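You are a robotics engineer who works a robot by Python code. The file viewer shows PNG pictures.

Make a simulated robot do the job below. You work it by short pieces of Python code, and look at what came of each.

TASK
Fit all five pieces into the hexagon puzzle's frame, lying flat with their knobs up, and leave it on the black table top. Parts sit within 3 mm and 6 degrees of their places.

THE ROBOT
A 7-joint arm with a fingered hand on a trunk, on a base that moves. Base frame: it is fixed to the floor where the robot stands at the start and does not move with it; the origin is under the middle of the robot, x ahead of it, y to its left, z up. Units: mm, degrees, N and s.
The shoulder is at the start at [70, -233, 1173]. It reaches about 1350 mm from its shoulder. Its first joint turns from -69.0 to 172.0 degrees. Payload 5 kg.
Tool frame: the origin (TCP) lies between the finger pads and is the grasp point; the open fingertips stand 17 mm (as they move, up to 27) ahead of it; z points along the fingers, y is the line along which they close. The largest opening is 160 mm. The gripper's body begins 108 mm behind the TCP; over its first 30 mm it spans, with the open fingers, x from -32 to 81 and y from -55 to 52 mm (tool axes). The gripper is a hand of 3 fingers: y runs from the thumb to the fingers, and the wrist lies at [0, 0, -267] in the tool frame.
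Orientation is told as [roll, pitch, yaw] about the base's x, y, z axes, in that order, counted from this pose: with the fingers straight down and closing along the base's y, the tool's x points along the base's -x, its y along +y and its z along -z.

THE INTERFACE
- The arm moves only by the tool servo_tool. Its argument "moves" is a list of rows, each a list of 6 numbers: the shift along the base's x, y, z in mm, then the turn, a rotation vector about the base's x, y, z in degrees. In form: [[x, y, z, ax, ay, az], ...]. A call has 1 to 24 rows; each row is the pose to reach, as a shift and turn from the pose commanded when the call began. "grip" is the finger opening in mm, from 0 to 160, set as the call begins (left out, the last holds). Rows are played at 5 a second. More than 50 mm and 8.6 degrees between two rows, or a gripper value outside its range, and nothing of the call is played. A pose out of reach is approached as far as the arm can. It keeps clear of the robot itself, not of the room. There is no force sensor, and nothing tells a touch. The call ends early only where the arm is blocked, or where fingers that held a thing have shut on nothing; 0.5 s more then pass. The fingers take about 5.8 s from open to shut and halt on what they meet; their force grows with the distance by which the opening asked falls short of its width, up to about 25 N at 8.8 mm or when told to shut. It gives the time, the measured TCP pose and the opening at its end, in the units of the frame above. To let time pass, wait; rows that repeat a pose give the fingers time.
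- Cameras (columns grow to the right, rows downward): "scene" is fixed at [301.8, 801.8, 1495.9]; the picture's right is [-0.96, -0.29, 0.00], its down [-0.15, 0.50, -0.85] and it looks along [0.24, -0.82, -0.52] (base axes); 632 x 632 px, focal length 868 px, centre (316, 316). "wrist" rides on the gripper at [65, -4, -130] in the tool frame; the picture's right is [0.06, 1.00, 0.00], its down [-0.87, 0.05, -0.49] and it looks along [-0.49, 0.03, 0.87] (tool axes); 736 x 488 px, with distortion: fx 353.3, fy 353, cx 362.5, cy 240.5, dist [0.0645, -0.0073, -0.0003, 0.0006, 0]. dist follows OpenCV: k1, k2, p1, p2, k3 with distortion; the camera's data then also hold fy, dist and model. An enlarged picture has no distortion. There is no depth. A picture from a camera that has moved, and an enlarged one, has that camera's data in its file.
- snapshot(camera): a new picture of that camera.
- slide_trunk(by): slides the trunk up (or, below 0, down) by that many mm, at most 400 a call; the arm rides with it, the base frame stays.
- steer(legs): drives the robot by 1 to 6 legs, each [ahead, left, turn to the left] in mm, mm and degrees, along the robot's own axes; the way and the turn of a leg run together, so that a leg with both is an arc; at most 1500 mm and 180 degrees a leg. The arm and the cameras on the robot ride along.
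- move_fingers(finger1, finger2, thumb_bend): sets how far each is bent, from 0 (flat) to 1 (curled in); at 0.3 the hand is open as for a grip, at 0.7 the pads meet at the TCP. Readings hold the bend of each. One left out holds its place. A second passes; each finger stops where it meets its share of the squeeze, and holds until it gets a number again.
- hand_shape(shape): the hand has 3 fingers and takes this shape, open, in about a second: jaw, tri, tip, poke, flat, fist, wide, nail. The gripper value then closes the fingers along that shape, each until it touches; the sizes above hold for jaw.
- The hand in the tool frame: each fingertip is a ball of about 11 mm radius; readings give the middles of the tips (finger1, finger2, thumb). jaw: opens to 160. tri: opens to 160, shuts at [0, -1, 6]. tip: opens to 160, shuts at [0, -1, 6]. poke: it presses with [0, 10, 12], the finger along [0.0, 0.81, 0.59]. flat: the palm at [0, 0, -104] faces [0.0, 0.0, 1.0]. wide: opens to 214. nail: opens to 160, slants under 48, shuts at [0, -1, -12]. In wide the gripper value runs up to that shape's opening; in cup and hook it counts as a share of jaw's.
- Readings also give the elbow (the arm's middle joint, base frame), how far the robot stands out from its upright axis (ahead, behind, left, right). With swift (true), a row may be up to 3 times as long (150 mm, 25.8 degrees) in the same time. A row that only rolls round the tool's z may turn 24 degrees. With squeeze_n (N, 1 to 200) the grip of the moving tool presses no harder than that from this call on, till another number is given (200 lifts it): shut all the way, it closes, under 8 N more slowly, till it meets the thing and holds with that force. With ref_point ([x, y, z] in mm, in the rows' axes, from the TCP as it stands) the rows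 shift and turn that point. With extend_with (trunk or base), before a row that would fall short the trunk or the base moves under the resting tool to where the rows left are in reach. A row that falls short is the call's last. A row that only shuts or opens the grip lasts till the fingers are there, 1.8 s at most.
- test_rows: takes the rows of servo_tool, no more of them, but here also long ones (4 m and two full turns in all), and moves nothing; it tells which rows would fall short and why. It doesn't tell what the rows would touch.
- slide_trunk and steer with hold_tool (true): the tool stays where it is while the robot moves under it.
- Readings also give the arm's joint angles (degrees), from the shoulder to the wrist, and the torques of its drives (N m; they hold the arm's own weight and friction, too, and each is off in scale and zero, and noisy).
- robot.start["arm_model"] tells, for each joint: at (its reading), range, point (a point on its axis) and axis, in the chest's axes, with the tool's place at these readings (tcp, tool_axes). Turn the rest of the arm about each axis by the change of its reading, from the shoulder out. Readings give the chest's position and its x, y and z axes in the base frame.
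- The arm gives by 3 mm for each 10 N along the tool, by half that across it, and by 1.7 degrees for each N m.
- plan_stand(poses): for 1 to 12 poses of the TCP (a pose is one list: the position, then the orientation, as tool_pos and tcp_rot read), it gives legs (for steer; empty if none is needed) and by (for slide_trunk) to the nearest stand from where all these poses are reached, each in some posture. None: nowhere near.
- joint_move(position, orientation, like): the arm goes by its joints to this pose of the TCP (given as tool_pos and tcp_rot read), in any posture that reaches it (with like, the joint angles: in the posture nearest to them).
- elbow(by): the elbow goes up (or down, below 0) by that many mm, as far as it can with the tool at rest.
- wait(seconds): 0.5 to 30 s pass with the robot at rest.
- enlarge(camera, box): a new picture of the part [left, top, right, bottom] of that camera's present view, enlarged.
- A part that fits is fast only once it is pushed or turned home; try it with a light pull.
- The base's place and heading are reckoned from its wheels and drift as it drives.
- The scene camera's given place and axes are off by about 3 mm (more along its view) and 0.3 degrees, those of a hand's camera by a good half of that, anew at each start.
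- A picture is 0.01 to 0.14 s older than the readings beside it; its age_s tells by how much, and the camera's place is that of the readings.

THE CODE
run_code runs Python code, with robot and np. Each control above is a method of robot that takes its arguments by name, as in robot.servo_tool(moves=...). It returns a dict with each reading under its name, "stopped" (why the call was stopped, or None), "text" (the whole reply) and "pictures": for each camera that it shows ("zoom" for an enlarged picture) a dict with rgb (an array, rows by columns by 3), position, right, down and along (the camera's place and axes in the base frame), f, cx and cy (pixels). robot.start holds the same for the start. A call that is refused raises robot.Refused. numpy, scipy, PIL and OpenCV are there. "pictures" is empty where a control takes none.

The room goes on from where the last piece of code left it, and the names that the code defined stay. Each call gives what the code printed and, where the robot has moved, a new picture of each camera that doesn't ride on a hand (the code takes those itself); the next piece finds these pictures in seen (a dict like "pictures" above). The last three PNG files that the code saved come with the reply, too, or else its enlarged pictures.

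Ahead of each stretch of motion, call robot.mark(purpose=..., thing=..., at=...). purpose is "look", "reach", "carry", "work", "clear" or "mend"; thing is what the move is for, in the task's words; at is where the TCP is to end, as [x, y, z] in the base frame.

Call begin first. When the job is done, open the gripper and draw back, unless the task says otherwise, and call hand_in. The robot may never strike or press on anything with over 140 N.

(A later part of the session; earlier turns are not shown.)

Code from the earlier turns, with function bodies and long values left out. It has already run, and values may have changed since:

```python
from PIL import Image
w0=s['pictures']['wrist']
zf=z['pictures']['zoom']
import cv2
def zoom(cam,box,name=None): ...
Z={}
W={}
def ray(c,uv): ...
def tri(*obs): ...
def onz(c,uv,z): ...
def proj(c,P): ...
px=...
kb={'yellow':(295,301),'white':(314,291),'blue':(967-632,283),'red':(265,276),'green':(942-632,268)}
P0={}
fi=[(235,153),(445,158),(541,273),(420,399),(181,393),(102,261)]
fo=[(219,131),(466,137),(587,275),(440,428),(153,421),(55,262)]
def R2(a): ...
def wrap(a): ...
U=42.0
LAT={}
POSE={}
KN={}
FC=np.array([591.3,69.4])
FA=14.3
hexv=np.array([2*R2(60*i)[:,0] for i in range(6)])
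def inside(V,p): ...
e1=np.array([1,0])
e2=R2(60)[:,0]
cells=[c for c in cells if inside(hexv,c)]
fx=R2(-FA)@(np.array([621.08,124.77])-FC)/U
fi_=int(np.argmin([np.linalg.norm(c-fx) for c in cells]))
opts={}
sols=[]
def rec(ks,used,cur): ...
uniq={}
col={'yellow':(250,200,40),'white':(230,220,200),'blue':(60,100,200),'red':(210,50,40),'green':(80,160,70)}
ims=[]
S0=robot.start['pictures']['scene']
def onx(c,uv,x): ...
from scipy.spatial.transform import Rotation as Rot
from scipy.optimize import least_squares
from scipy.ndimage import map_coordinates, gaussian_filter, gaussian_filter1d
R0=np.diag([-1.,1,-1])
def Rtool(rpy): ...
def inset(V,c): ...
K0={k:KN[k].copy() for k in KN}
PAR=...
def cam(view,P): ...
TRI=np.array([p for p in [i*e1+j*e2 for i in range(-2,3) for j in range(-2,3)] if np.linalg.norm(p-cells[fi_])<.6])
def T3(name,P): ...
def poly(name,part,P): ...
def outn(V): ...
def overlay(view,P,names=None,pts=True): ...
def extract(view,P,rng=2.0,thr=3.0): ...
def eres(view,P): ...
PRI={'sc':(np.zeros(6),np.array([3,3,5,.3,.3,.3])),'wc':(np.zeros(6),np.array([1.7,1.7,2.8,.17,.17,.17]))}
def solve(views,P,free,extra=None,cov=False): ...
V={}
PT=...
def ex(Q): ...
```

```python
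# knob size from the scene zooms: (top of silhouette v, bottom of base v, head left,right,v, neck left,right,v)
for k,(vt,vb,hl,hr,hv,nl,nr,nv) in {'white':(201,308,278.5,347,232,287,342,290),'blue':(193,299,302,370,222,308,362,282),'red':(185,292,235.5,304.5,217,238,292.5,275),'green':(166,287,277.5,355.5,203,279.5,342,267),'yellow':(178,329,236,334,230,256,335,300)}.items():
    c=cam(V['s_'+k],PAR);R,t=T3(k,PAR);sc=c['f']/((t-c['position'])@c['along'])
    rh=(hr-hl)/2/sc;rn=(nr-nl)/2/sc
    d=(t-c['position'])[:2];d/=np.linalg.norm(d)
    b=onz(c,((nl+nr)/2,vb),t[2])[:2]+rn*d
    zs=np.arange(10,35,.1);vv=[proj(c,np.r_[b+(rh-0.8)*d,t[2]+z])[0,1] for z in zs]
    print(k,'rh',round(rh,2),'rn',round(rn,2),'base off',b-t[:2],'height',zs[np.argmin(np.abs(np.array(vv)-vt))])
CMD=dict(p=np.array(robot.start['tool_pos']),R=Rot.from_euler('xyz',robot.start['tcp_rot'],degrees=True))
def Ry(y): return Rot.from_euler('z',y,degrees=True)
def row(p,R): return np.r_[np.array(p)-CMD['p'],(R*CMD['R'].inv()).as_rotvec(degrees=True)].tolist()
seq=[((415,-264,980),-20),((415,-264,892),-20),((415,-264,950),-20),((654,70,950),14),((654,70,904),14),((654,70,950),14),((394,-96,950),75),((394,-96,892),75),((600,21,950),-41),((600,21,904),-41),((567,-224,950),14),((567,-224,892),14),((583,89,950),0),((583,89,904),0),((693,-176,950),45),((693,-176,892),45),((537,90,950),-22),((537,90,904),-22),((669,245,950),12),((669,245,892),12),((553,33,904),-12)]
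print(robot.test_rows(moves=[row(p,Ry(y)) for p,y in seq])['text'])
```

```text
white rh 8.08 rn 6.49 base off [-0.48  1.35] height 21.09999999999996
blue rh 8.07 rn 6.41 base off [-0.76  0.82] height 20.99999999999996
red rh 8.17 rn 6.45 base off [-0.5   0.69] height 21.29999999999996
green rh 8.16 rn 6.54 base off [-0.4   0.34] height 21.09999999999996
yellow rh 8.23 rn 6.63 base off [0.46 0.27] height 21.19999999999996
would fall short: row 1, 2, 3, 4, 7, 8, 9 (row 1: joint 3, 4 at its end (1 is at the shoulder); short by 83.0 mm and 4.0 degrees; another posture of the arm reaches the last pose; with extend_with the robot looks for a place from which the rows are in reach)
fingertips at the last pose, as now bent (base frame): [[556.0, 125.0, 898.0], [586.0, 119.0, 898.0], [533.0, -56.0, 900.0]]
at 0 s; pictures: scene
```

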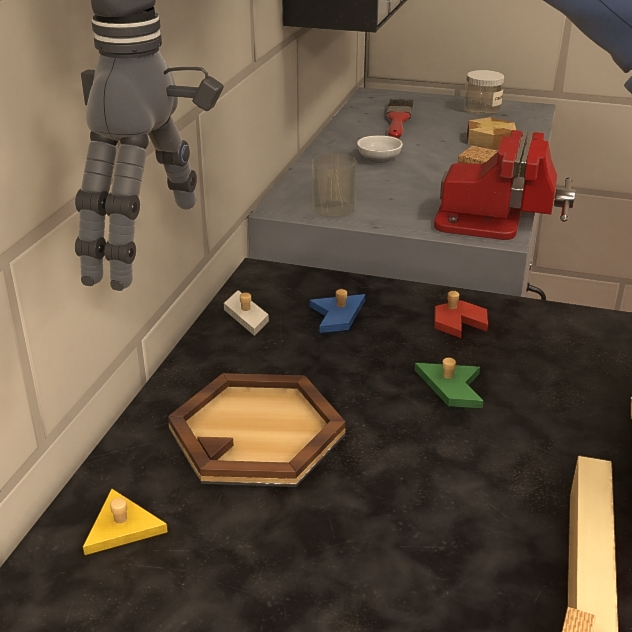

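```python
poses=[[415,-264,960,0,0,-20],[415,-264,892,0,0,-20],[654,70,904,0,0,14],[394,-96,892,0,0,75],[394,-96,950,0,0,75],[600,21,904,0,0,-41],[567,-224,892,0,0,14],[583,89,904,0,0,0],[693,-176,892,0,0,45],[537,90,904,0,0,-22],[669,245,892,0,0,12],[553,33,904,0,0,-12]]
print(robot.plan_stand(poses=poses)['text'])
AM=robot.start['arm_model']
def fk(q,dz=0,dxy=(0,0)):
    R=np.eye(3);t=np.zeros(3);pts=[]
    for a,p,q0,qi in zip(AM['axis'],AM['point'],AM['at'],q):
        p=np.array(p);pts.append(R@p+t);Ri=Rot.from_rotvec(np.array(a)*(qi-q0),degrees=True).as_matrix()
        t=t+R@(p-Ri@p);R=R@Ri
    C=np.array(robot.start['chest axes']).T;o=np.array(robot.start['chest position'])+[dxy[0],dxy[1],dz]
    return C@(R@np.array(AM['tcp'])+t)+o,C@R@np.array(AM['tool_axes']).T,np.array(pts)@C.T+o
lo,hi=np.array(AM['range']).T
def ik(p,y,q0,dz=0,dxy=(0,0)):
    def f(q):
        t,R,_=fk(q,dz,dxy);return np.r_[t-p,5*Rot.from_matrix(R@Rtool([0,0,y]).T).as_rotvec(degrees=True),0.02*(q-q0),2*((q-(lo+hi)/2)/((hi-lo)/2))**8]
    s=least_squares(f,np.clip(q0,lo+.1,hi-.1),bounds=(lo,hi));return s.x,np.linalg.norm(s.fun[:6])
for dz,dxy in ((0,(0,0)),(150,(0,0)),(300,(0,0)),(0,(-150,0))):
    q=np.array(AM['at']);print(dz,dxy)
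    for ps in poses:
        q,e=ik(np.array(ps[:3]),ps[5],q,dz,dxy);print(ps,q.round(),round(e,1),fk(q,dz,dxy)[2][3].round())
```

```text
legs: [[-75.0, 0.0, 0.0]]
by: 0.0
0 (0, 0)
[415, -264, 960, 0, 0, -20] [ 154.   42. -147.  144.  -53.   26.  106.] 42.0 [ 288. -596. 1543.]
[415, -264, 892, 0, 0, -20] [ 143.   43. -147.  144.  -52.   16.  106.] 44.4 [ 350. -598. 1496.]
[654, 70, 904, 0, 0, 14] [ 124.   10. -123.  111.  -54.   23.   85.] 0.0 [ 542. -296. 1472.]
[394, -96, 892, 0, 0, 75] [ 148.    5. -147.  144.  -21.   15.   38.] 40.2 [ 392. -261. 1633.]
[394, -96, 950, 0, 0, 75] [ 157.    6. -147.  144.  -18.   24.   38.] 38.6 [ 315. -275. 1677.]
[600, 21, 904, 0, 0, -41] [ 129.   13. -126.  121.  -50.   20.  144.] 0.0 [ 515. -333. 1501.]
[567, -224, 892, 0, 0, 14] [ 126.   44. -126.  132.  -66.   13.   69.] 0.0 [ 426. -599. 1408.]
[583, 89, 904, 0, 0, 0] [ 119.   11. -112.  118.  -63.   18.  105.] 0.0 [ 562. -308. 1433.]
[693, -176, 892, 0, 0, 45] [ 121.   35. -123.  115.  -66.   17.   31.] 0.0 [ 491. -527. 1400.]
[537, 90, 904, 0, 0, -22] [ 118.   11. -109.  123.  -64.   16.  133.] 0.0 [ 566. -308. 1427.]
[669, 245, 892, 0, 0, 12] [ 117.   -5. -115.   94.  -61.   25.   88.] 0.0 [ 571. -148. 1413.]
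[553, 33, 904, 0, 0, -12] [ 121.   17. -113.  125.  -62.   16.  119.] 0.0 [ 547. -360. 1442.]
150 (0, 0)
[415, -264, 960, 0, 0, -20] [ 131.   43. -147.  144.  -52.    3.  106.] 35.5 [ 413. -598. 1578.]
[415, -264, 892, 0, 0, -20] [ 121.   43. -147.  144.  -51.  -10.  106.] 18.3 [ 453. -597. 1515.]
[654, 70, 904, 0, 0, 14] [ 109.    9. -122.  108.  -57.    9.   82.] 0.0 [ 605. -294. 1485.]
[394, -96, 892, 0, 0, 75] [ 124.    5. -147.  144.  -30.  -10.   38.] 14.4 [ 551. -261. 1613.]
[394, -96, 950, 0, 0, 75] [ 134.    4. -147.  144.  -26.    0.   38.] 29.4 [ 498. -255. 1687.]
[600, 21, 904, 0, 0, -41] [ 111.   13. -124.  118.  -55.    5.  141.] 0.0 [ 593. -333. 1503.]
[567, -224, 892, 0, 0, 14] [ 108.   44. -124.  129.  -65.   -3.   66.] 0.0 [ 481. -600. 1433.]
[583, 89, 904, 0, 0, 0] [ 104.   10. -114.  115.  -65.    4.  103.] 0.0 [ 615. -297. 1443.]
[693, -176, 892, 0, 0, 45] [ 105.   35. -121.  112.  -65.    4.   29.] 0.0 [ 535. -530. 1431.]
[537, 90, 904, 0, 0, -22] [ 103.   10. -113.  120.  -66.    1.  130.] 0.0 [ 617. -292. 1436.]
[669, 245, 892, 0, 0, 12] [ 103.   -6. -116.   91.  -63.   12.   85.] 0.0 [ 614. -142. 1430.]
[553, 33, 904, 0, 0, -12] [ 105.   15. -116.  123.  -63.    1.  116.] 0.0 [ 605. -346. 1453.]
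300 (0, 0)
[415, -264, 960, 0, 0, -20] [  93.   53. -122.  142.  -69.  -22.  104.] 0.1 [ 431. -664. 1469.]
[415, -264, 892, 0, 0, -20] [  82.   53. -120.  136.  -67.  -28.   98.] 0.0 [ 424. -664. 1407.]
[654, 70, 904, 0, 0, 14] [  88.   12. -114.  100.  -66.   -6.   73.] 0.0 [ 625. -316. 1441.]
[394, -96, 892, 0, 0, 75] [  85.   26. -123.  136.  -67.  -28.   31.] 0.0 [ 584. -449. 1405.]
[394, -96, 950, 0, 0, 75] [  91.   25. -122.  141.  -68.  -23.   36.] 0.0 [ 592. -442. 1466.]
[600, 21, 904, 0, 0, -41] [  87.   18. -114.  110.  -67.  -11.  131.] 0.0 [ 613. -371. 1430.]
[567, -224, 892, 0, 0, 14] [  88.   44. -119.  120.  -64.  -16.   59.] 0.0 [ 494. -601. 1438.]
[583, 89, 904, 0, 0, 0] [  88.   10. -114.  107.  -67.   -9.   96.] 0.0 [ 627. -298. 1435.]
[693, -176, 892, 0, 0, 45] [  90.   34. -119.  104.  -62.   -7.   23.] 0.0 [ 551. -522. 1456.]
[537, 90, 904, 0, 0, -22] [  87.    9. -115.  112.  -67.  -12.  123.] 0.0 [ 627. -292. 1430.]
[669, 245, 892, 0, 0, 12] [  88.   -6. -116.   82.  -64.    1.   78.] 0.0 [ 623. -137. 1436.]
[553, 33, 904, 0, 0, -12] [  89.   15. -118.  115.  -65.  -12.  109.] 0.0 [ 620. -345. 1448.]
0 (-150, 0)
[415, -264, 960, 0, 0, -20] [ 133.   49. -124.  132.  -72.   20.   98.] 0.0 [ 221. -636. 1424.]
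[415, -264, 892, 0, 0, -20] [ 126.   49. -125.  132.  -70.   12.   98.] 0.0 [ 249. -637. 1384.]
[654, 70, 904, 0, 0, 14] [ 116.    8. -120.   89.  -64.   26.   66.] 0.0 [ 431. -279. 1402.]
[394, -96, 892, 0, 0, 75] [ 122.   30. -118.  133.  -64.   13.   24.] 0.0 [ 353. -487. 1425.]
[394, -96, 950, 0, 0, 75] [ 127.   31. -116.  133.  -65.   20.   24.] 0.0 [ 325. -495. 1462.]
[600, 21, 904, 0, 0, -41] [ 116.   16. -116.  100.  -68.   21.  123.] 0.0 [ 422. -352. 1395.]
[567, -224, 892, 0, 0, 14] [ 121.   38. -124.  112.  -68.   17.   56.] 0.0 [ 327. -555. 1389.]
[583, 89, 904, 0, 0, 0] [ 116.    9. -116.   98.  -66.   23.   88.] 0.0 [ 429. -292. 1404.]
[693, -176, 892, 0, 0, 45] [ 117.   27. -125.   91.  -67.   23.   17.] 0.0 [ 390. -457. 1384.]
[537, 90, 904, 0, 0, -22] [ 116.   11. -113.  104.  -67.   20.  114.] 0.0 [ 428. -305. 1403.]
[669, 245, 892, 0, 0, 12] [ 113.  -10. -120.   70.  -65.   33.   69.] 0.0 [ 431. -106. 1369.]
[553, 33, 904, 0, 0, -12] [ 118.   15. -117.  106.  -64.   21.  101.] 0.0 [ 413. -348. 1416.]
at 0 s; pictures: scene
```

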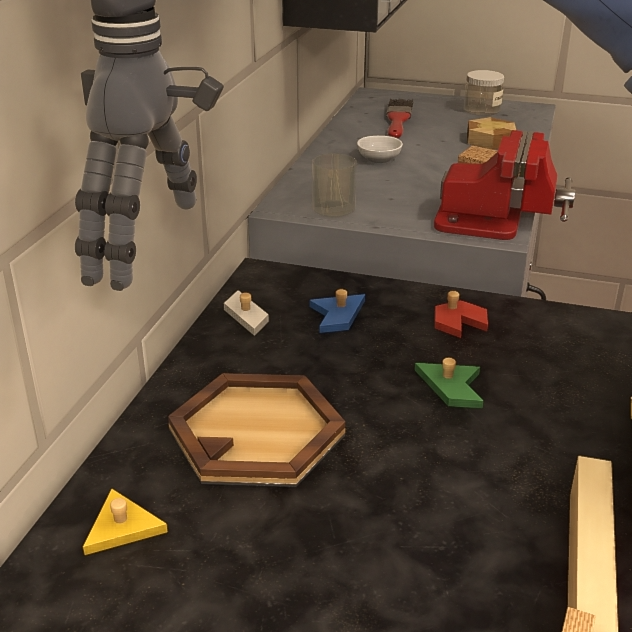

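```python
robot.mark(purpose='reach',thing='red puzzle piece',at=[415,-264,885])
r=robot.steer(legs=[[-120,0,0]]);print(r['text'])
CMD=dict(p=np.array(r['tool_pos']),R=Rot.from_euler('xyz',r['tcp_rot'],degrees=True))
s=robot.snapshot(camera='wrist');w1=s['pictures']['wrist'];Image.fromarray(w1['rgb']).save('a.png');print(s['text'])
print(robot.test_rows(moves=[row(p,Ry(y)) for p,y in seq])['text'])
```

```text
time: 1.6
tool_pos: [565.6, 87.9, 1117.8]
tcp_rot: [0.1, 0.0, -0.1]
finger_gap: 159.7
shape: jaw
bend: [0.3, 0.3, 0.3]
fingertips: [[14.8, 91.0, 7.2], [-14.7, 90.5, 6.8], [0.2, -91.7, 5.9]]
joint angles: [124.7, 12.4, -99.7, 97.6, -83.7, 33.1, 84.2]
joint torques: [35.68, 5.69, 11.93, -8.5, 0.86, -0.15, -0.27]
elbow: [407.5, -317.0, 1481.8]
trunk travel left (down, up): [-563.0, 377.0]
robot x, y, heading: [-125.0, 5.9, -0.5]
stands out: [743.0, 280.0, 280.0, 394.0]
chest position: [-118.3, -1.7, 1172.9]
chest axes: [[1.0, -0.0018, -0.0036], [0.0018, 1.0, 0.0019], [0.0036, -0.0019, 1.0]]
taken
every row is in reach
fingertips at the last pose, as now bent (base frame): [[556.0, 125.0, 898.0], [586.0, 119.0, 898.0], [533.0, -56.0, 900.0]]
at 2 s; pictures: scene, a.png
```

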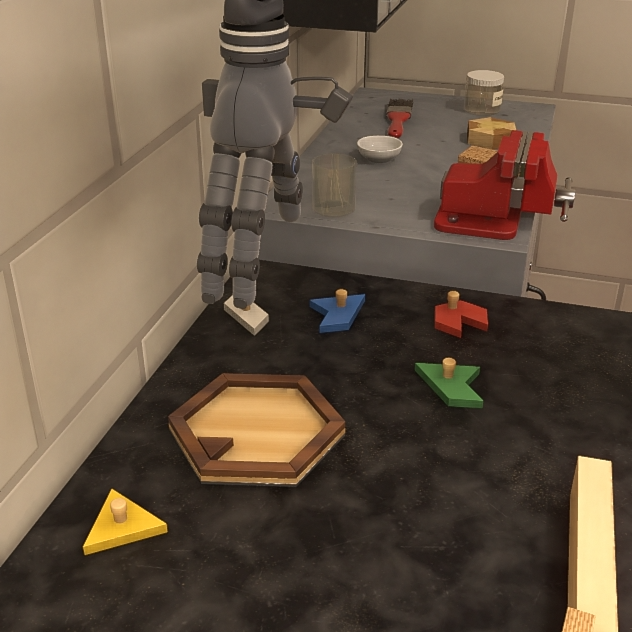

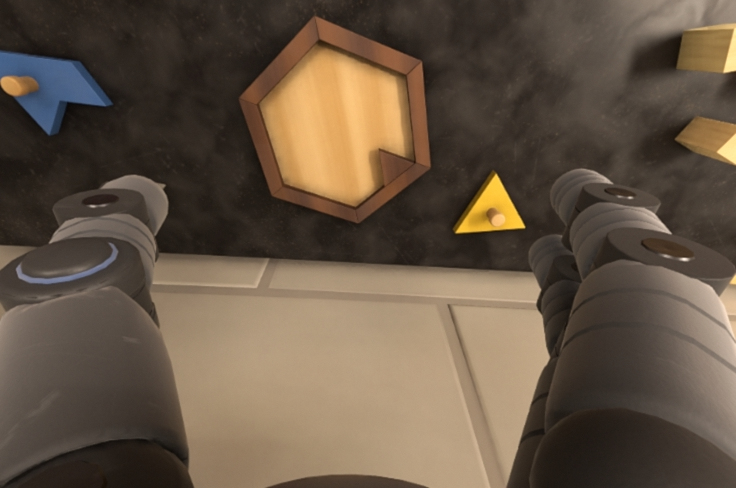

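```python
def newpose(tag,sd=(.3,.3,.3,.08,.08,.08)):
    PAR[tag]=np.zeros(6);PRI[tag]=(np.zeros(6),np.array(sd))
def look(camn,full,about,objs,tag=None,pad=14):
    v=dict(c=full,cam=camn);X=np.vstack([poly(n,'out' if n.startswith('frame') else 'top',PAR) for n in about]);X=np.vstack([X,X-[0,0,12],X.mean(0)+[0,0,22]])
    uv=proj(cam(v,PAR),X);H,Wd=full['rgb'].shape[:2]
    a=np.maximum(uv.min(0)-pad,0);b=np.minimum(uv.max(0)+pad,[Wd,H])
    if camn=='scene':
        m=(a+b)/2;h=max(53,(b-a).max()/2);a,b=m-h,m+h
    return dict(c=zoom(camn,[a[0],a[1],b[0],b[1]]),cam=camn,objs=objs,pose=tag)
newpose('p0',(3,3,.3,.08,.08,.3));newpose('p1')
for k in W: V['w0_'+k]['pose']='p0'
PRI['sc']=(np.zeros(6),np.array([5,4,6,.3,.4,.35]))
for k in ('frame','yellow','blue'): V['w1_'+k]=look('wrist',w1,[k],[k],'p1')
print({a:b for a,b in w1.items() if a!='rgb'})
print({a:b for a,b in seen['scene'].items() if a!='rgb'})
def tile(ims,name):
    h=max(i.shape[0] for i in ims);Image.fromarray(np.hstack([np.pad(i,((0,h-i.shape[0]),(0,0),(0,0))) for i in ims])).save(name)
tile([overlay(V['w1_'+k],PAR) for k in ('frame','yellow','blue')],'a.png')
```

```text
{'position': array([ 498.2,   83.9, 1249.3]), 'right': array([-0.06,  1.  ,  0.  ]), 'down': array([0.87, 0.05, 0.49]), 'along': array([ 0.49,  0.03, -0.87]), 'f': 353.3, 'cx': 362.5, 'cy': 240.5, 'fy': 353.0, 'dist': array([ 0.06, -0.01, -0.  ,  0.  ,  0.  ]), 'model': 'radial', 'age_s': 0.078}
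{'position': array([ 301.8,  801.8, 1495.9]), 'right': array([-0.96, -0.29,  0.  ]), 'down': array([-0.15,  0.5 , -0.85]), 'along': array([ 0.24, -0.82, -0.52]), 'f': 868.2, 'cx': 316.0, 'cy': 316.0, 'age_s': 0.071}
at 2 s; pictures: none, as the robot has not moved
```

View /workdir/runs/start0/a.png

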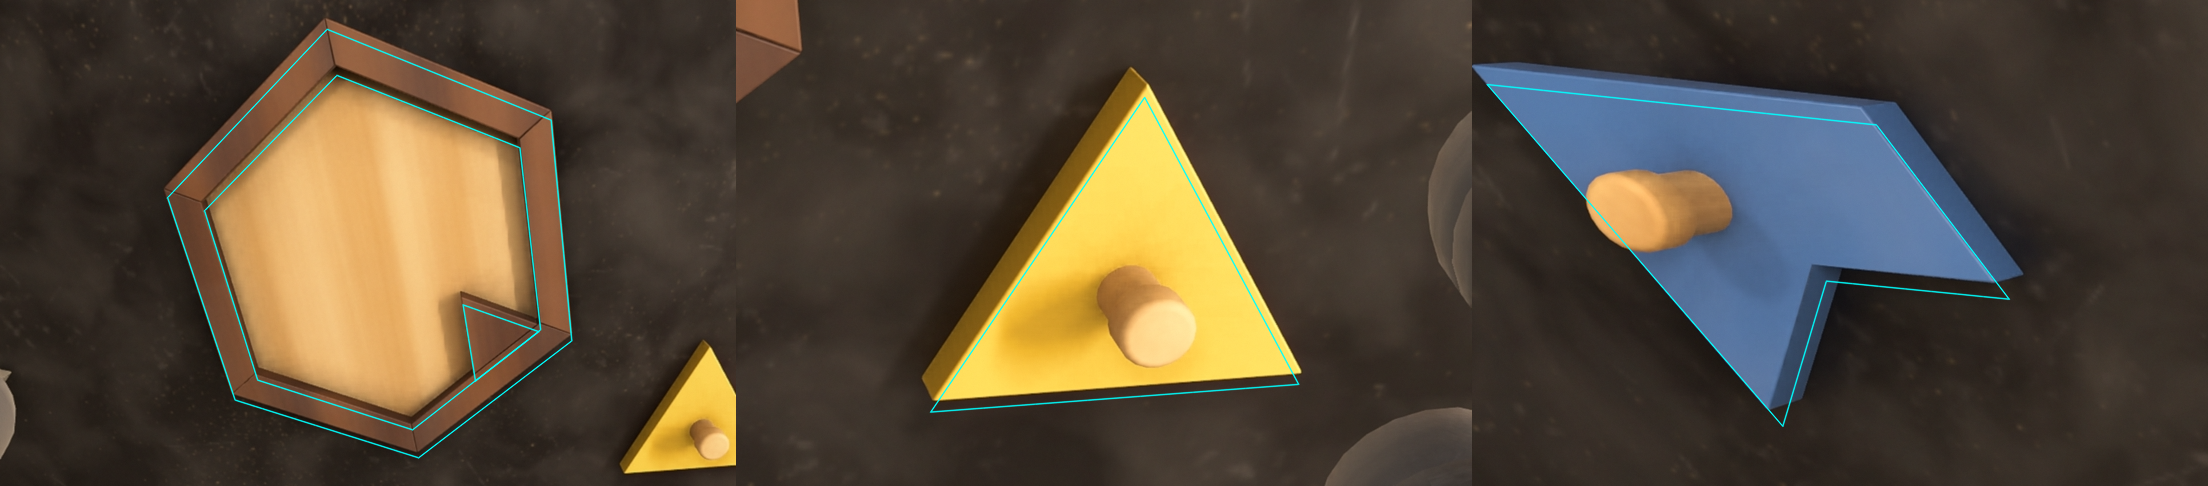

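```python
print([V['w1_'+k]['c']['position'] for k in ('frame','yellow','blue')],V['w1_frame']['c']['along']*100,w1['along']*100,w0['along']*100)
newpose('p1',(.7,.7,.7,.12,.12,.12));newpose('p0',(3,3,.7,.12,.12,.3))
PT+=[('w1_frame','frame','out',[(418,450),(571,333),(551,111),(326,18),(164,189),(233,393)]),('w1_yellow','yellow','top',[(934,400),(1147-736,85),(1301-736,373)]),('w1_blue','blue','top',[(1770-1472,408),(0,67),(1861-1472,107),(1995-1472,282),(1813-1472,265)])]
PT[-2][3][0]=(934-736,400)
GEO=['sc','wc','zt','h','u','c','frame','fh','ff','th','fi','fo']+list(LAT)
print(solve([],PAR,['sc','wc','zt','u','c','frame','fh','fi','fo','p0','p1']+list(LAT),ex))
for it in range(2):
    for v in V.values(): extract(v,PAR,1.5 if it==0 else 0.8)
    print(solve(list(V.values()),PAR,GEO+['p0','p1'],cov=it==1))
NI=[0]
def show(*ims):
    NI[0]+=1;tile(ims,f'i{NI[0]}.png')
show(*[overlay(V['w1_'+k],PAR) for k in ('frame','blue')])
```

```text
[array([ 498.2,   83.9, 1249.3]), array([ 498.2,   83.9, 1249.3]), array([ 498.2,   83.9, 1249.3])] [ 48.95   3.21 -87.14] [ 48.95   3.21 -87.14] [ 49.04   3.22 -87.1 ]
15.390971913169182
42.73084489008931
sc [ 2.49 -2.9   1.05  0.18  0.24 -0.05] +- [3.01 2.81 5.94 0.04 0.16 0.1 ]
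wc [ 0.35  0.01  1.07 -0.26 -0.11 -0.05] +- [1.74 1.64 2.79 0.15 0.12 0.15]
zt [860.62] +- [4.4]
h [11.22] +- [0.13]
u [42.14] +- [0.35]
c [0.62] +- [0.05]
frame [585.26  66.2   13.98] +- [2.45 2.   0.19]
fh [21.58] +- [0.25]
ff [12.2] +- [0.23]
th [23.91] +- [0.27]
fi [84.15] +- [0.69]
fo [101.2] +- [0.83]
yellow [665.99 243.95 158.45] +- [2.76 2.09 0.2 ]
white [ 689.41 -177.97  141.09] +- [3.1  3.37 0.22]
blue [ 563.69 -225.22 -152.14] +- [2.68 3.65 0.21]
red [ 411.58 -265.39 -140.15] +- [2.65 3.95 0.29]
green [ 390.9   -97.26 -169.59] +- [2.44 2.82 0.24]
p0 [-4.69 -0.91  0.67 -0.02 -0.11 -0.02] +- [1.58 0.89 0.88 0.09 0.15 0.11]
p1 [ 0.17  0.11 -0.84 -0.03  0.01  0.  ] +- [0.72 0.7  0.89 0.09 0.11 0.11]
47.09678565142672
at 2 s; pictures: i1.png
```

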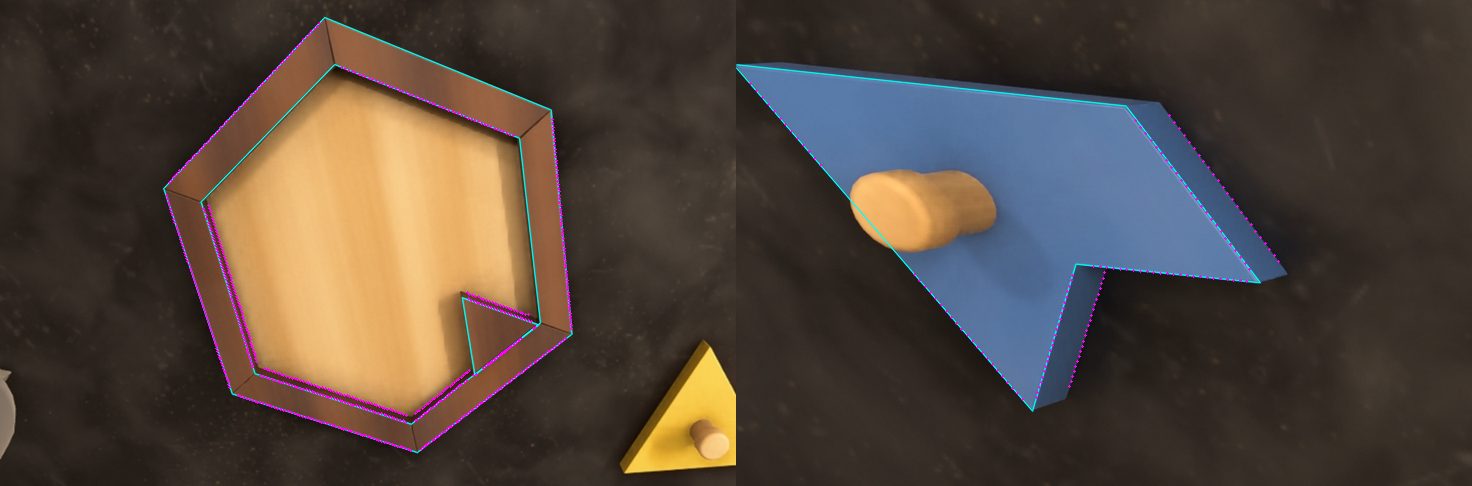

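```python
from scipy.spatial.transform import Slerp
from scipy.interpolate import PchipInterpolator
LAST={}
def brief(r):
    LAST.clear();LAST.update(r)
    print('t',r['time'],'stop',r['stopped'],'pos',r['tool_pos'],'rot',r['tcp_rot'],'gap',r['finger_gap'],'\n tips',r['fingertips'],'bend',r['bend'],'\n q',r['joint angles'],'tq',r['joint torques'],'elbow',r['elbow'],'chest',r['chest position'])
def asR(y): return y if isinstance(y,Rot) else Ry(y)
def rows_for(wps,step=40,rstep=7,ease=True):
    K=np.array([[0.]*6]+[row(p,asR(y)) for p,y in wps])
    d=np.diff(K,axis=0);c=np.maximum(np.maximum(np.linalg.norm(d[:,:3],axis=1)/step,np.linalg.norm(d[:,3:],axis=1)/rstep),1e-3)
    s=np.r_[0,np.cumsum(c)];f=PchipInterpolator(s,K)
    n=max(1,int(np.ceil(s[-1])))
    while True:
        w=np.ones(n)
        if ease and n>=3: w[0]=w[-1]=.45
        rows=f(np.cumsum(w)/w.sum()*s[-1]);dd=np.diff(np.vstack([np.zeros(6),rows]),axis=0)
        if np.linalg.norm(dd[:,:3],axis=1).max()<=min(49,step*1.2) and np.linalg.norm(dd[:,3:],axis=1).max()<=min(8.4,rstep*1.2): return rows.tolist()
        n+=1
def go(wps,step=40,rstep=7,hold=0,**kw):
    rows=rows_for(wps,step,rstep);rows+=[rows[-1]]*hold
    r=robot.servo_tool(moves=rows,**kw)
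    CMD['p']=np.array(wps[-1][0],float);CMD['R']=asR(wps[-1][1])
    print(len(rows),'rows; cmd',CMD['p'],CMD['R'].as_euler('xyz',degrees=True));brief(r)
    if r['stopped']: print(r['text'])
    return r
robot.mark(purpose='reach',thing='red puzzle piece',at=[412,-265,892])
brief(robot.hand_shape(shape='tri'))
r=go([((425,-235,1000),-18),((411.3,-265,950),-20)],step=28,grip=42)
print(r['text'])
w2=robot.snapshot(camera='wrist')['pictures']['wrist']
V['w2_red']=look('wrist',w2,['red'],['red'],'p2');newpose('p2',(.7,.7,.7,.12,.12,.12))
show(w2['rgb'],overlay(V['w2_red'],PAR));show(zoom('scene',[370,170,550,350])['rgb'])
```

```text
t 2.5 stop None pos [566.0, 87.4, 1116.7] rot [0.1, 0.1, -0.1] gap 159.7 
 tips [[14.8, 91.0, 7.2], [-14.7, 90.5, 6.8], [0.2, -91.7, 5.9]] bend [0.3, 0.3, 0.3] 
 q [124.7, 12.4, -99.7, 97.6, -83.7, 33.2, 84.2] tq [36.57, 6.42, 12.94, -9.85, 0.63, 0.04, -0.22] elbow [408.6, -318.1, 1485.4] chest [-116.3, -0.5, 1172.3]
17 rows; cmd [ 411.3 -265.   950. ] [  0.   0. -20.]
t 7.1 stop None pos [409.8, -264.4, 950.7] rot [0.1, 0.0, -19.8] gap 43.2 
 tips [[14.6, 31.9, 6.0], [-15.3, 31.6, 5.7], [0.5, -32.9, 5.1]] bend [0.6, 0.6, 0.59] 
 q [133.4, 50.0, -123.4, 137.1, -71.8, 19.2, 101.9] tq [27.48, -15.95, 11.32, -5.48, 0.62, -0.15, -0.38] elbow [243.2, -644.1, 1420.1] chest [-118.3, -4.8, 1171.6]
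time: 7.1
tool_pos: [409.8, -264.4, 950.7]
tcp_rot: [0.1, 0.0, -19.8]
finger_gap: 43.2
shape: tri
bend: [0.6, 0.6, 0.59]
fingertips: [[14.6, 31.9, 6.0], [-15.3, 31.6, 5.7], [0.5, -32.9, 5.1]]
joint angles: [133.4, 50.0, -123.4, 137.1, -71.8, 19.2, 101.9]
joint torques: [27.48, -15.95, 11.32, -5.48, 0.62, -0.15, -0.38]
elbow: [243.2, -644.1, 1420.1]
joints allow a turn about the tool's z of: [70.0, -270.0]
trunk travel left (down, up): [-563.0, 377.0]
robot x, y, heading: [-124.5, 5.9, -0.5]
stands out: [585.0, 280.0, 280.0, 744.0]
chest position: [-118.3, -4.8, 1171.6]
chest axes: [[1.0, -0.0016, -0.0033], [0.0016, 1.0, 0.0044], [0.0033, -0.0044, 1.0]]
at 7 s; pictures: scene, i2.png, i3.png
```

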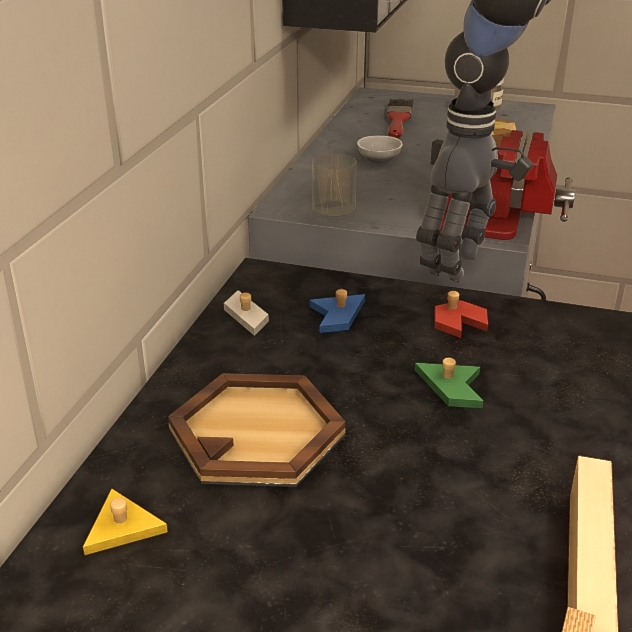

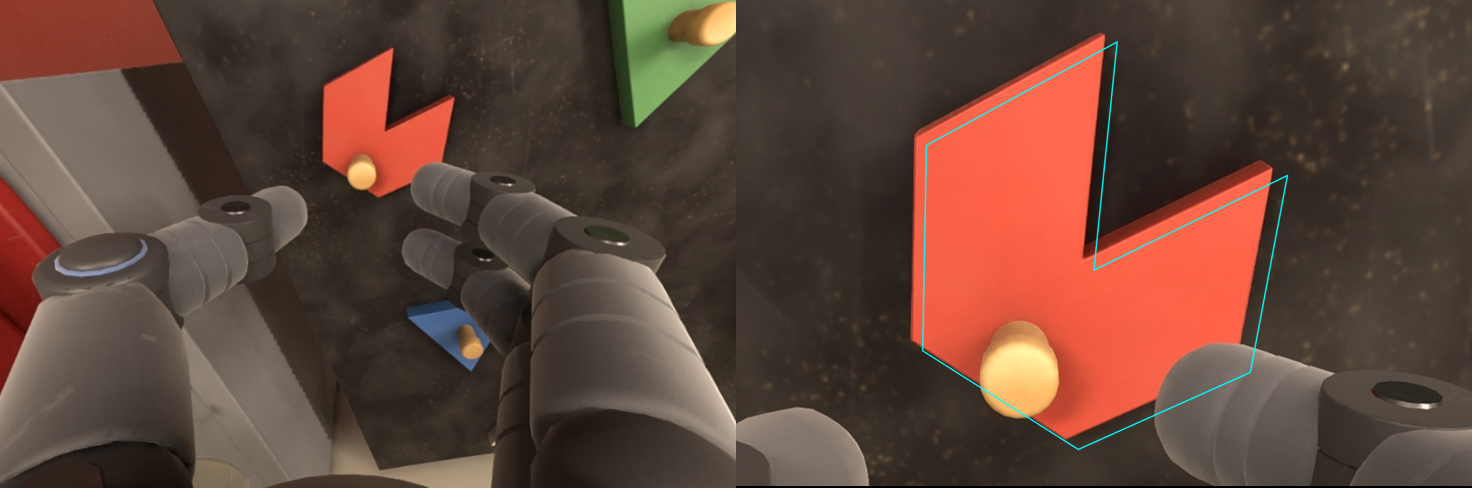

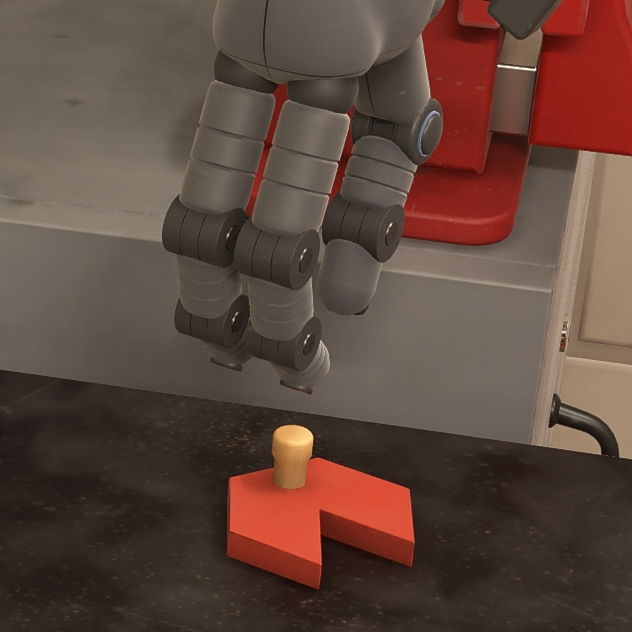

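```python
def balls(r):
    R=Rtool(r['tcp_rot']);p=np.array(r['tool_pos']);B=[]
    for t in r['fingertips']:
        t=np.array(t);s=1 if abs(t[0])>7 else -1
        for dy,dz,rad in ((0,0,14),(7,-8,15),(14,-16,16),(21,-25,20),(27,-40,18),(33,-55,21),(36,-68,23),(30,-85,20),(22,-100,20)):
            B.append((p+R@(t+[0,s*dy,dz]),rad))
    return B
V['w2_red']['balls']=balls(LAST)
V['w2_green']=look('wrist',w2,['green'],['green'],'p2')
V['w2_blue']=look('wrist',w2,['blue'],['blue'],'p2');V['w2_blue']['balls']=balls(LAST)
PT+=[('w2_red','red','top',[(1066-736,439),(911-736,339),(915-736,135),(1104-736,36),(1083-736,260),(1272-736,168)])]
print(solve([],PAR,['sc','wc','zt','u','c','frame','fh','fi','fo','p0','p1','p2']+list(LAT),ex))
for it in range(3):
    for v in V.values(): extract(v,PAR,1.5 if it==0 else 0.8)
    print(solve(list(V.values()),PAR,GEO+['p0','p1','p2'],cov=it==2))
show(*[overlay(V['w2_'+k],PAR) for k in ('red','green')]);show(overlay(V['w2_blue'],PAR))
Rt=Rtool(LAST['tcp_rot']);print(Rt.T@(w2['position']-LAST['tool_pos']),Rt.T@w2['along']*100)
print(Rtool([0,.1,0]).T@(w0['position']-robot.start['tool_pos']),Rtool([0,.1,0]).T@w0['along']*100)
```

```text
17.68769646507269
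54.32818944490992
56.00499712592144
sc [ 1.22 -1.05 -3.49  0.2   0.35  0.04] +- [2.61 2.25 3.09 0.03 0.12 0.07]
wc [ 0.34  0.08  1.06 -0.22 -0.13 -0.01] +- [1.63 1.6  2.64 0.1  0.11 0.12]
zt [857.77] +- [2.82]
h [11.3] +- [0.09]
u [42.34] +- [0.14]
c [0.6] +- [0.04]
frame [585.33  65.82  13.84] +- [2.18 1.78 0.14]
fh [21.72] +- [0.15]
ff [12.29] +- [0.19]
th [24.03] +- [0.18]
fi [84.69] +- [0.28]
fo [101.85] +- [0.34]
yellow [666.95 244.5  158.32] +- [2.37 1.98 0.16]
white [ 689.61 -180.25  140.96] +- [2.49 2.09 0.19]
blue [ 563.   -227.48 -152.21] +- [2.27 2.01 0.17]
red [ 409.64 -267.53 -140.54] +- [2.07 1.95 0.19]
green [ 389.35  -98.1  -169.73] +- [1.93 1.72 0.19]
p0 [-4.28 -1.13  0.27 -0.03 -0.12 -0.1 ] +- [1.27 0.84 0.6  0.09 0.15 0.1 ]
p1 [-0.04  0.12 -1.16 -0.04  0.01 -0.08] +- [0.64 0.66 0.63 0.08 0.1  0.1 ]
p2 [ 0.21 -0.07  0.33  0.02 -0.    0.06] +- [0.68 0.67 0.63 0.1  0.1  0.1 ]
55.22584735238222
[  65.86   -4.89 -129.71] [-48.75   2.95  87.27]
[  66.63   -4.4  -129.38] [-49.19   3.22  87.01]
at 7 s; pictures: i4.png, i5.png
```

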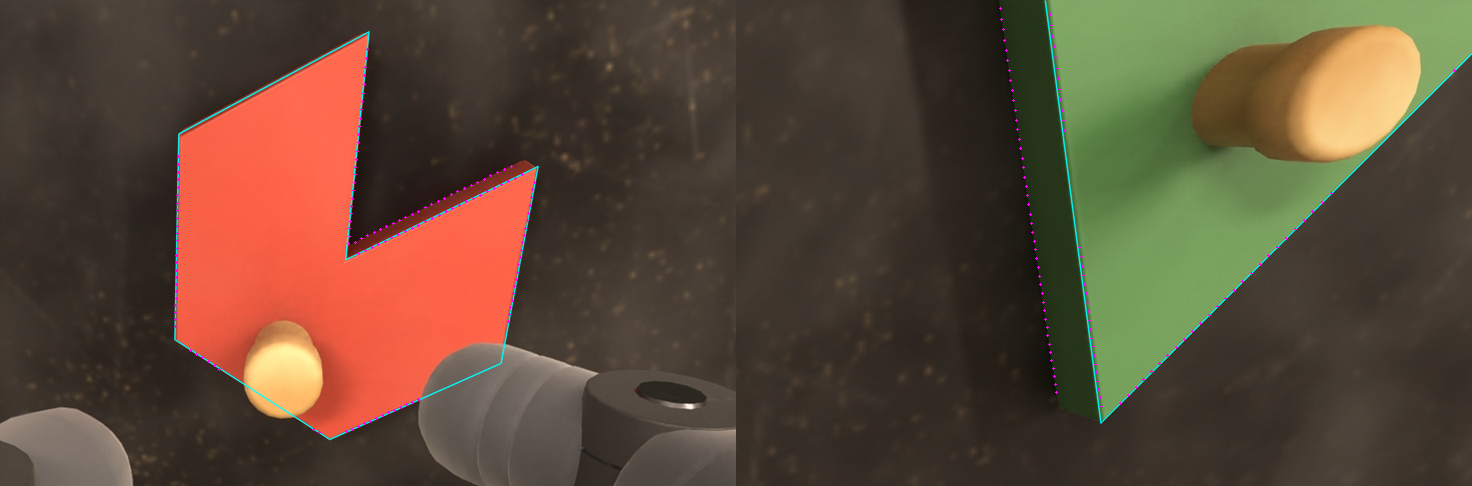

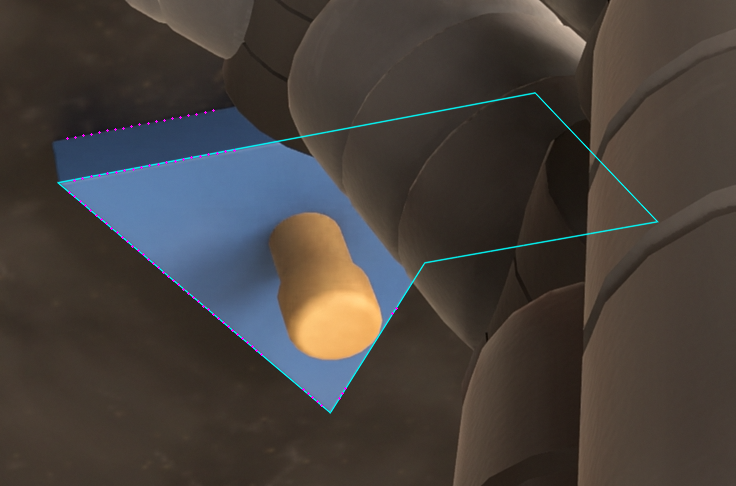

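```python
R2_=dict(LAST)
ft=zoom('wrist',[240,140,480,300])
sft=zoom('scene',[400,205,506,311])
def circ(c,p,rad):
    d=p-c['position'];L=np.linalg.norm(d);d/=L;a=np.cross(d,[0,0,1.]);a/=np.linalg.norm(a);b=np.cross(d,a);th=np.linspace(0,2*np.pi,60)
    rr=rad*L/np.sqrt(L*L-rad*rad)
    return proj(c,p+rr*(np.outer(np.cos(th),a)+np.outer(np.sin(th),b)))
def tipsov(pic,r,camn='wrist',scale=1):
    c=cam(dict(c=pic,cam=camn),PAR);im=cv2.resize(pic['rgb'],None,fx=scale,fy=scale,interpolation=cv2.INTER_CUBIC)
    for t in r['fingertips']:
        p=np.array(r['tool_pos'])+Rtool(r['tcp_rot'])@t
        cv2.polylines(im,[np.int32(((circ(c,p,11)+.5)*scale-.5)*16)],True,(0,255,255),1,cv2.LINE_AA,4)
    return im
show(tipsov(ft,R2_),tipsov(sft,R2_,'scene'));show(tipsov(w0,robot.start,scale=2))
```

```text
at 7 s; pictures: i6.png, i7.png
```

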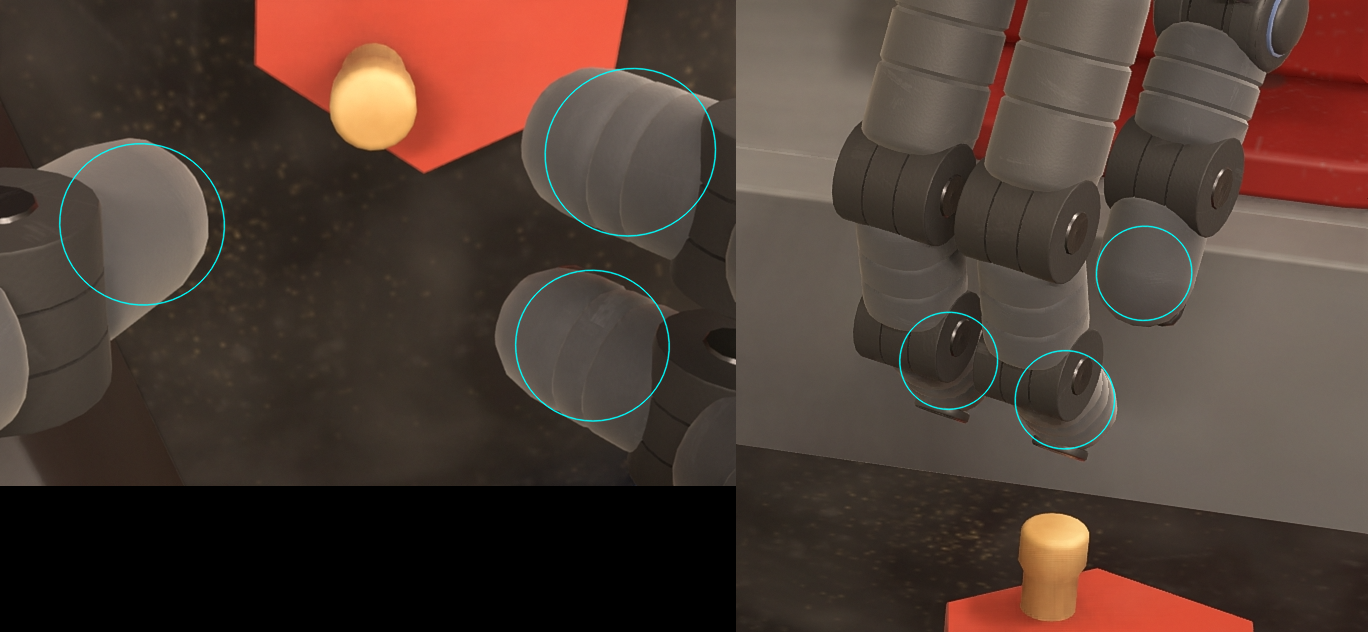

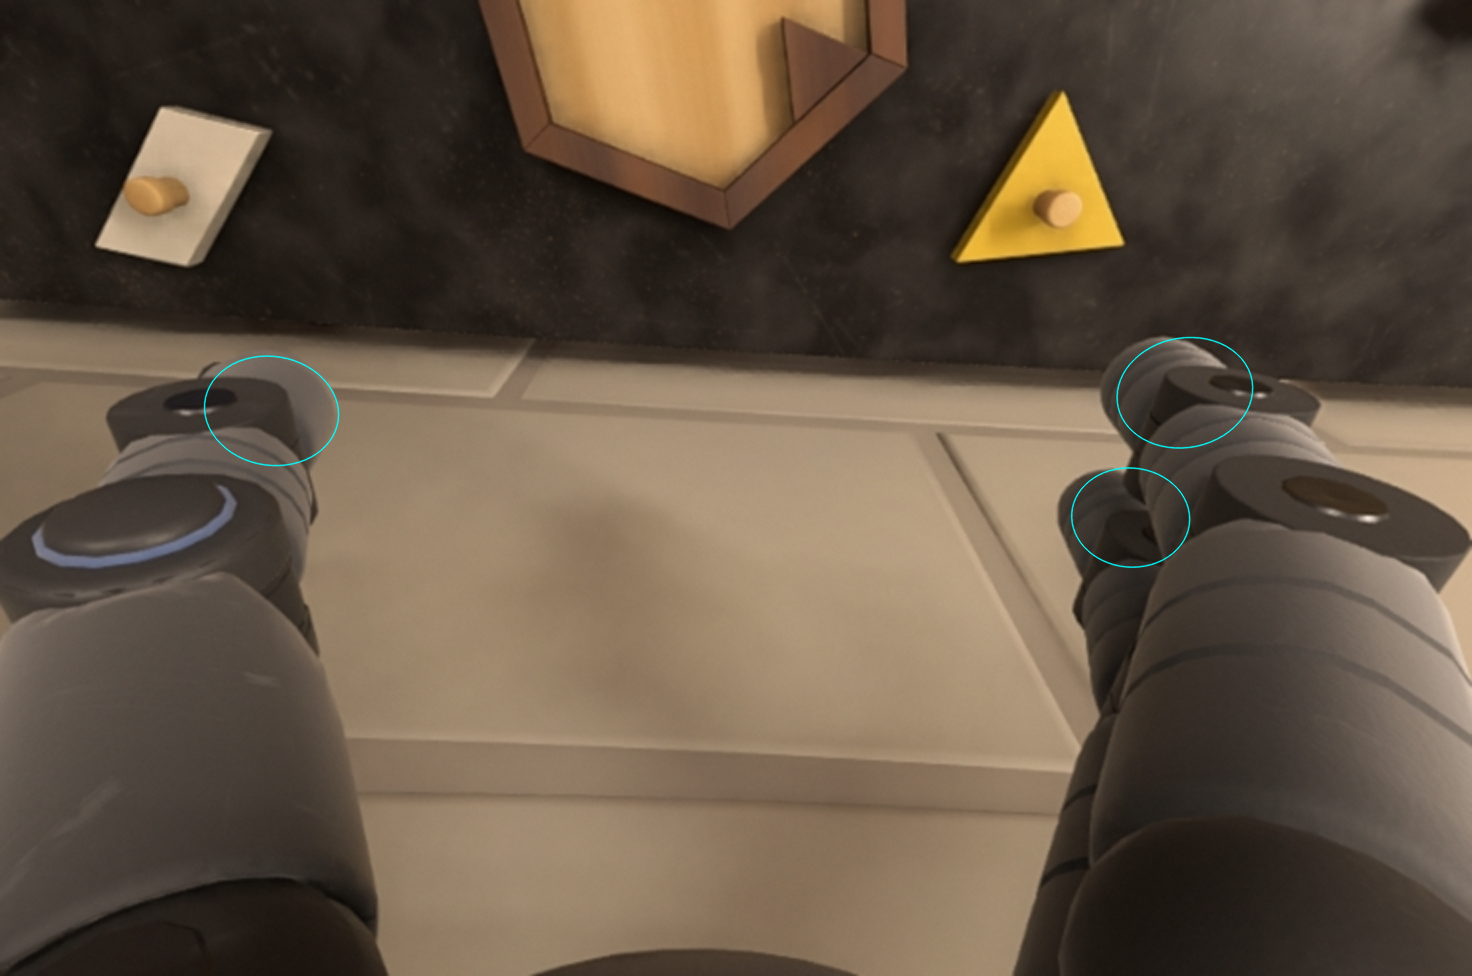

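```python
TIPOBS=[(ft,R2_,{2:[(208,225),(195,172),(190,275)],0:[(522,140),(545,88),(540,185)],1:[(495,338),(515,285),(510,372)]}),
        (w0,robot.start,{2:[(167.7,202.3)],0:[(550.3,194.7),(564.7,173.7)],1:[(528.7,255.7),(539.7,238.3)]})]
def extips(Q):
    out=[]
    for pic,r,ob in TIPOBS:
        c=cam(dict(c=pic,cam='wrist'),Q)
        for i,ps in ob.items():
            p=np.array(r['tool_pos'])+Rtool(r['tcp_rot'])@r['fingertips'][i]
            for uv in ps:
                o,d=ray(c,uv);out.append((np.linalg.norm(np.cross(p-o,d))-11)/0.8)
    return np.array(out)
print(solve(list(V.values()),PAR,GEO+['p0','p1','p2'],extips,cov=True));print(extips(PAR)*.8)
c=cam(V['w2_red'],PAR);ztop=PAR['zt'][0]+PAR['h'][0]
print('knob head',onz(c,(283.5,376),ztop+17),'top',ztop)
```

```text
sc [ 1.28 -1.79 -5.64  0.2   0.3   0.01] +- [2.19 1.28 2.84 0.03 0.11 0.07]
wc [ 2.46  1.12 -0.66 -0.23 -0.11 -0.05] +- [0.43 0.59 1.03 0.1  0.1  0.12]
zt [859.98] +- [1.49]
h [11.29] +- [0.09]
u [42.31] +- [0.13]
c [0.6] +- [0.04]
frame [585.43  67.94  13.9 ] +- [1.13 0.78 0.13]
fh [21.71] +- [0.15]
ff [12.28] +- [0.19]
th [24.01] +- [0.17]
fi [84.63] +- [0.27]
fo [101.79] +- [0.32]
yellow [666.81 246.59 158.38] +- [1.4  1.22 0.15]
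white [ 689.89 -177.88  141.02] +- [1.36 0.91 0.18]
blue [ 563.4  -225.2  -152.16] +- [1.14 0.86 0.16]
red [ 410.19 -265.38 -140.48] +- [1.01 0.88 0.18]
green [ 389.74  -96.08 -169.68] +- [0.9  0.7  0.18]
p0 [-4.2  -1.09  0.22 -0.03 -0.12 -0.09] +- [1.26 0.84 0.59 0.09 0.15 0.1 ]
p1 [ 0.05  0.06 -1.26 -0.04  0.01 -0.06] +- [0.63 0.65 0.62 0.08 0.1  0.1 ]
p2 [ 0.11 -0.02  0.37  0.03  0.01  0.07] +- [0.65 0.67 0.63 0.1  0.09 0.1 ]
58.65625369642729
[-0.26 -0.03  0.43  0.71  0.72 -0.51  0.6   0.62 -0.29  0.75  0.09 -0.25 -0.02 -0.78]
knob head [ 410.91 -263.69  888.27] top 871.2710031085113
at 7 s; pictures: none, as the robot has not moved
```

```python
tgt=np.array([409.9,-266.6,892.5]);OFF=CMD['p']-np.array(LAST['tool_pos'])
r=go([(tgt+0.8*OFF,-20)],step=16,grip=24)
w3=robot.snapshot(camera='wrist')['pictures']['wrist'];newpose('p3',(.7,.7,.7,.12,.12,.12))
V['w3_red']=look('wrist',w3,['red'],['red'],'p3');V['w3_red']['balls']=balls(LAST)
for rg in (2,1):
    extract(V['w3_red'],PAR,rg);solve([V['w3_red']],PAR,['p3'],cov=rg==1)
show(overlay(V['w3_red'],PAR),tipsov(zoom('scene',[400,245,506,351]),LAST,'scene'))
```

```text
5 rows; cmd [ 411.1  -267.08  891.94] [  0.   0. -20.]
t 8.6 stop None pos [409.1, -265.9, 893.3] rot [0.1, 0.0, -19.8] gap 23.6 
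 tips [[15.0, 23.0, 7.5], [-15.1, 23.1, 7.0], [0.1, -23.8, 4.5]] bend [0.64, 0.64, 0.64] 
 q [128.0, 49.7, -125.6, 137.5, -69.5, 12.2, 102.1] tq [27.99, -14.99, 11.68, -3.76, 0.62, -0.05, -0.43] elbow [264.9, -643.1, 1389.6] chest [-118.1, -4.8, 1171.5]
p3 [-1.57  0.07  0.15  0.04  0.03  0.07] +- [0.38 0.33 0.28 0.12 0.12 0.13]
at 9 s; pictures: scene, i8.png
```

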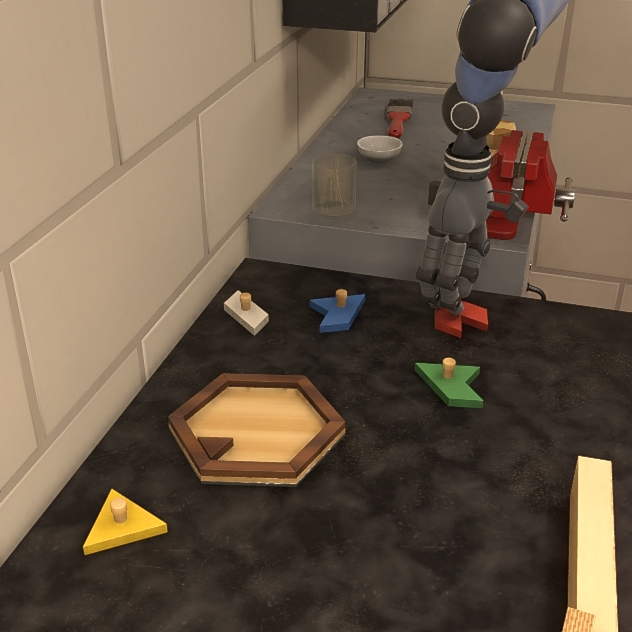

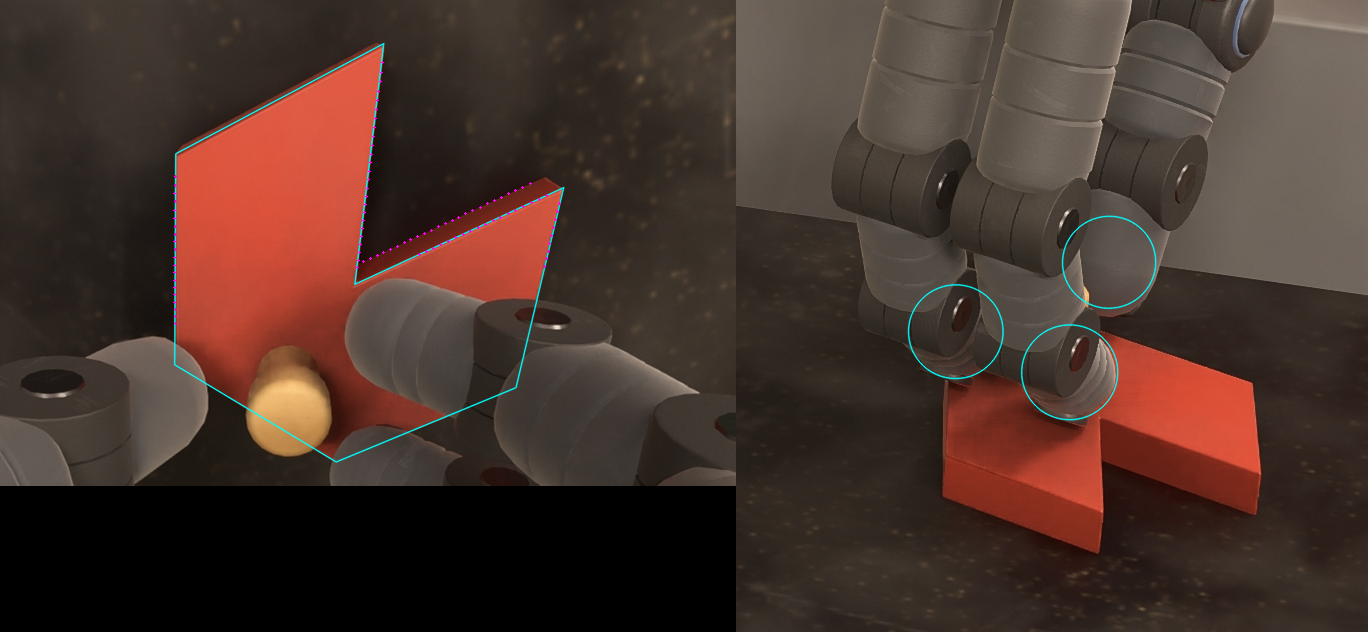

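```python
CT=[]
def addct(w,r):
    Rt=Rtool(r['tcp_rot']);M=np.array([w['right'],w['down'],w['along']]).T
    CT.append((Rt.T@(w['position']-r['tool_pos']),Rot.from_matrix(Rt.T@M)))
addct(w0,robot.start);addct(w2,R2_);addct(w3,LAST);addct(w1,dict(tool_pos=[565.6,87.9,1117.8],tcp_rot=[.1,0,-.1]))
for p,R in CT: print(p,R.as_euler('xyz',degrees=True))
def toolpose(view):
    c=cam(view,PAR);M=np.array([c['right'],c['down'],c['along']]).T
    p=np.mean([a for a,_ in CT]+[[65,-4,-130]]*4,0);Rn=Rot.concatenate([b for _,b in CT]).mean().as_matrix()
    p=p+Rn@PAR['wc'][:3];Rn=Rn@Rot.from_rotvec(PAR['wc'][3:],degrees=True).as_matrix()
    Rt=M@Rn.T;return c['position']-Rt@p,Rt
t,Rt=toolpose(V['w3_red']);print(t,Rot.from_matrix(Rt@R0).as_euler('xyz',degrees=True))
kn=onz(cam(V['w3_red'],PAR),(289,414),ztop+17);print(kn,Rt.T@(kn-t))
```

```text
[  66.63   -4.4  -129.38] [-29.54   0.1   86.42]
[  65.86   -4.89 -129.71] [-29.24  -0.03  86.48]
[  64.77   -4.39 -129.31] [-29.33   0.    86.56]
[  67.39   -3.89 -131.51] [-29.37   0.02  86.36]
[ 408.05 -266.24  892.69] [  0.11   0.08 -19.83]
[ 411.46 -263.92  888.27] [-2.42  3.33  4.42]
at 9 s; pictures: none, as the robot has not moved
```

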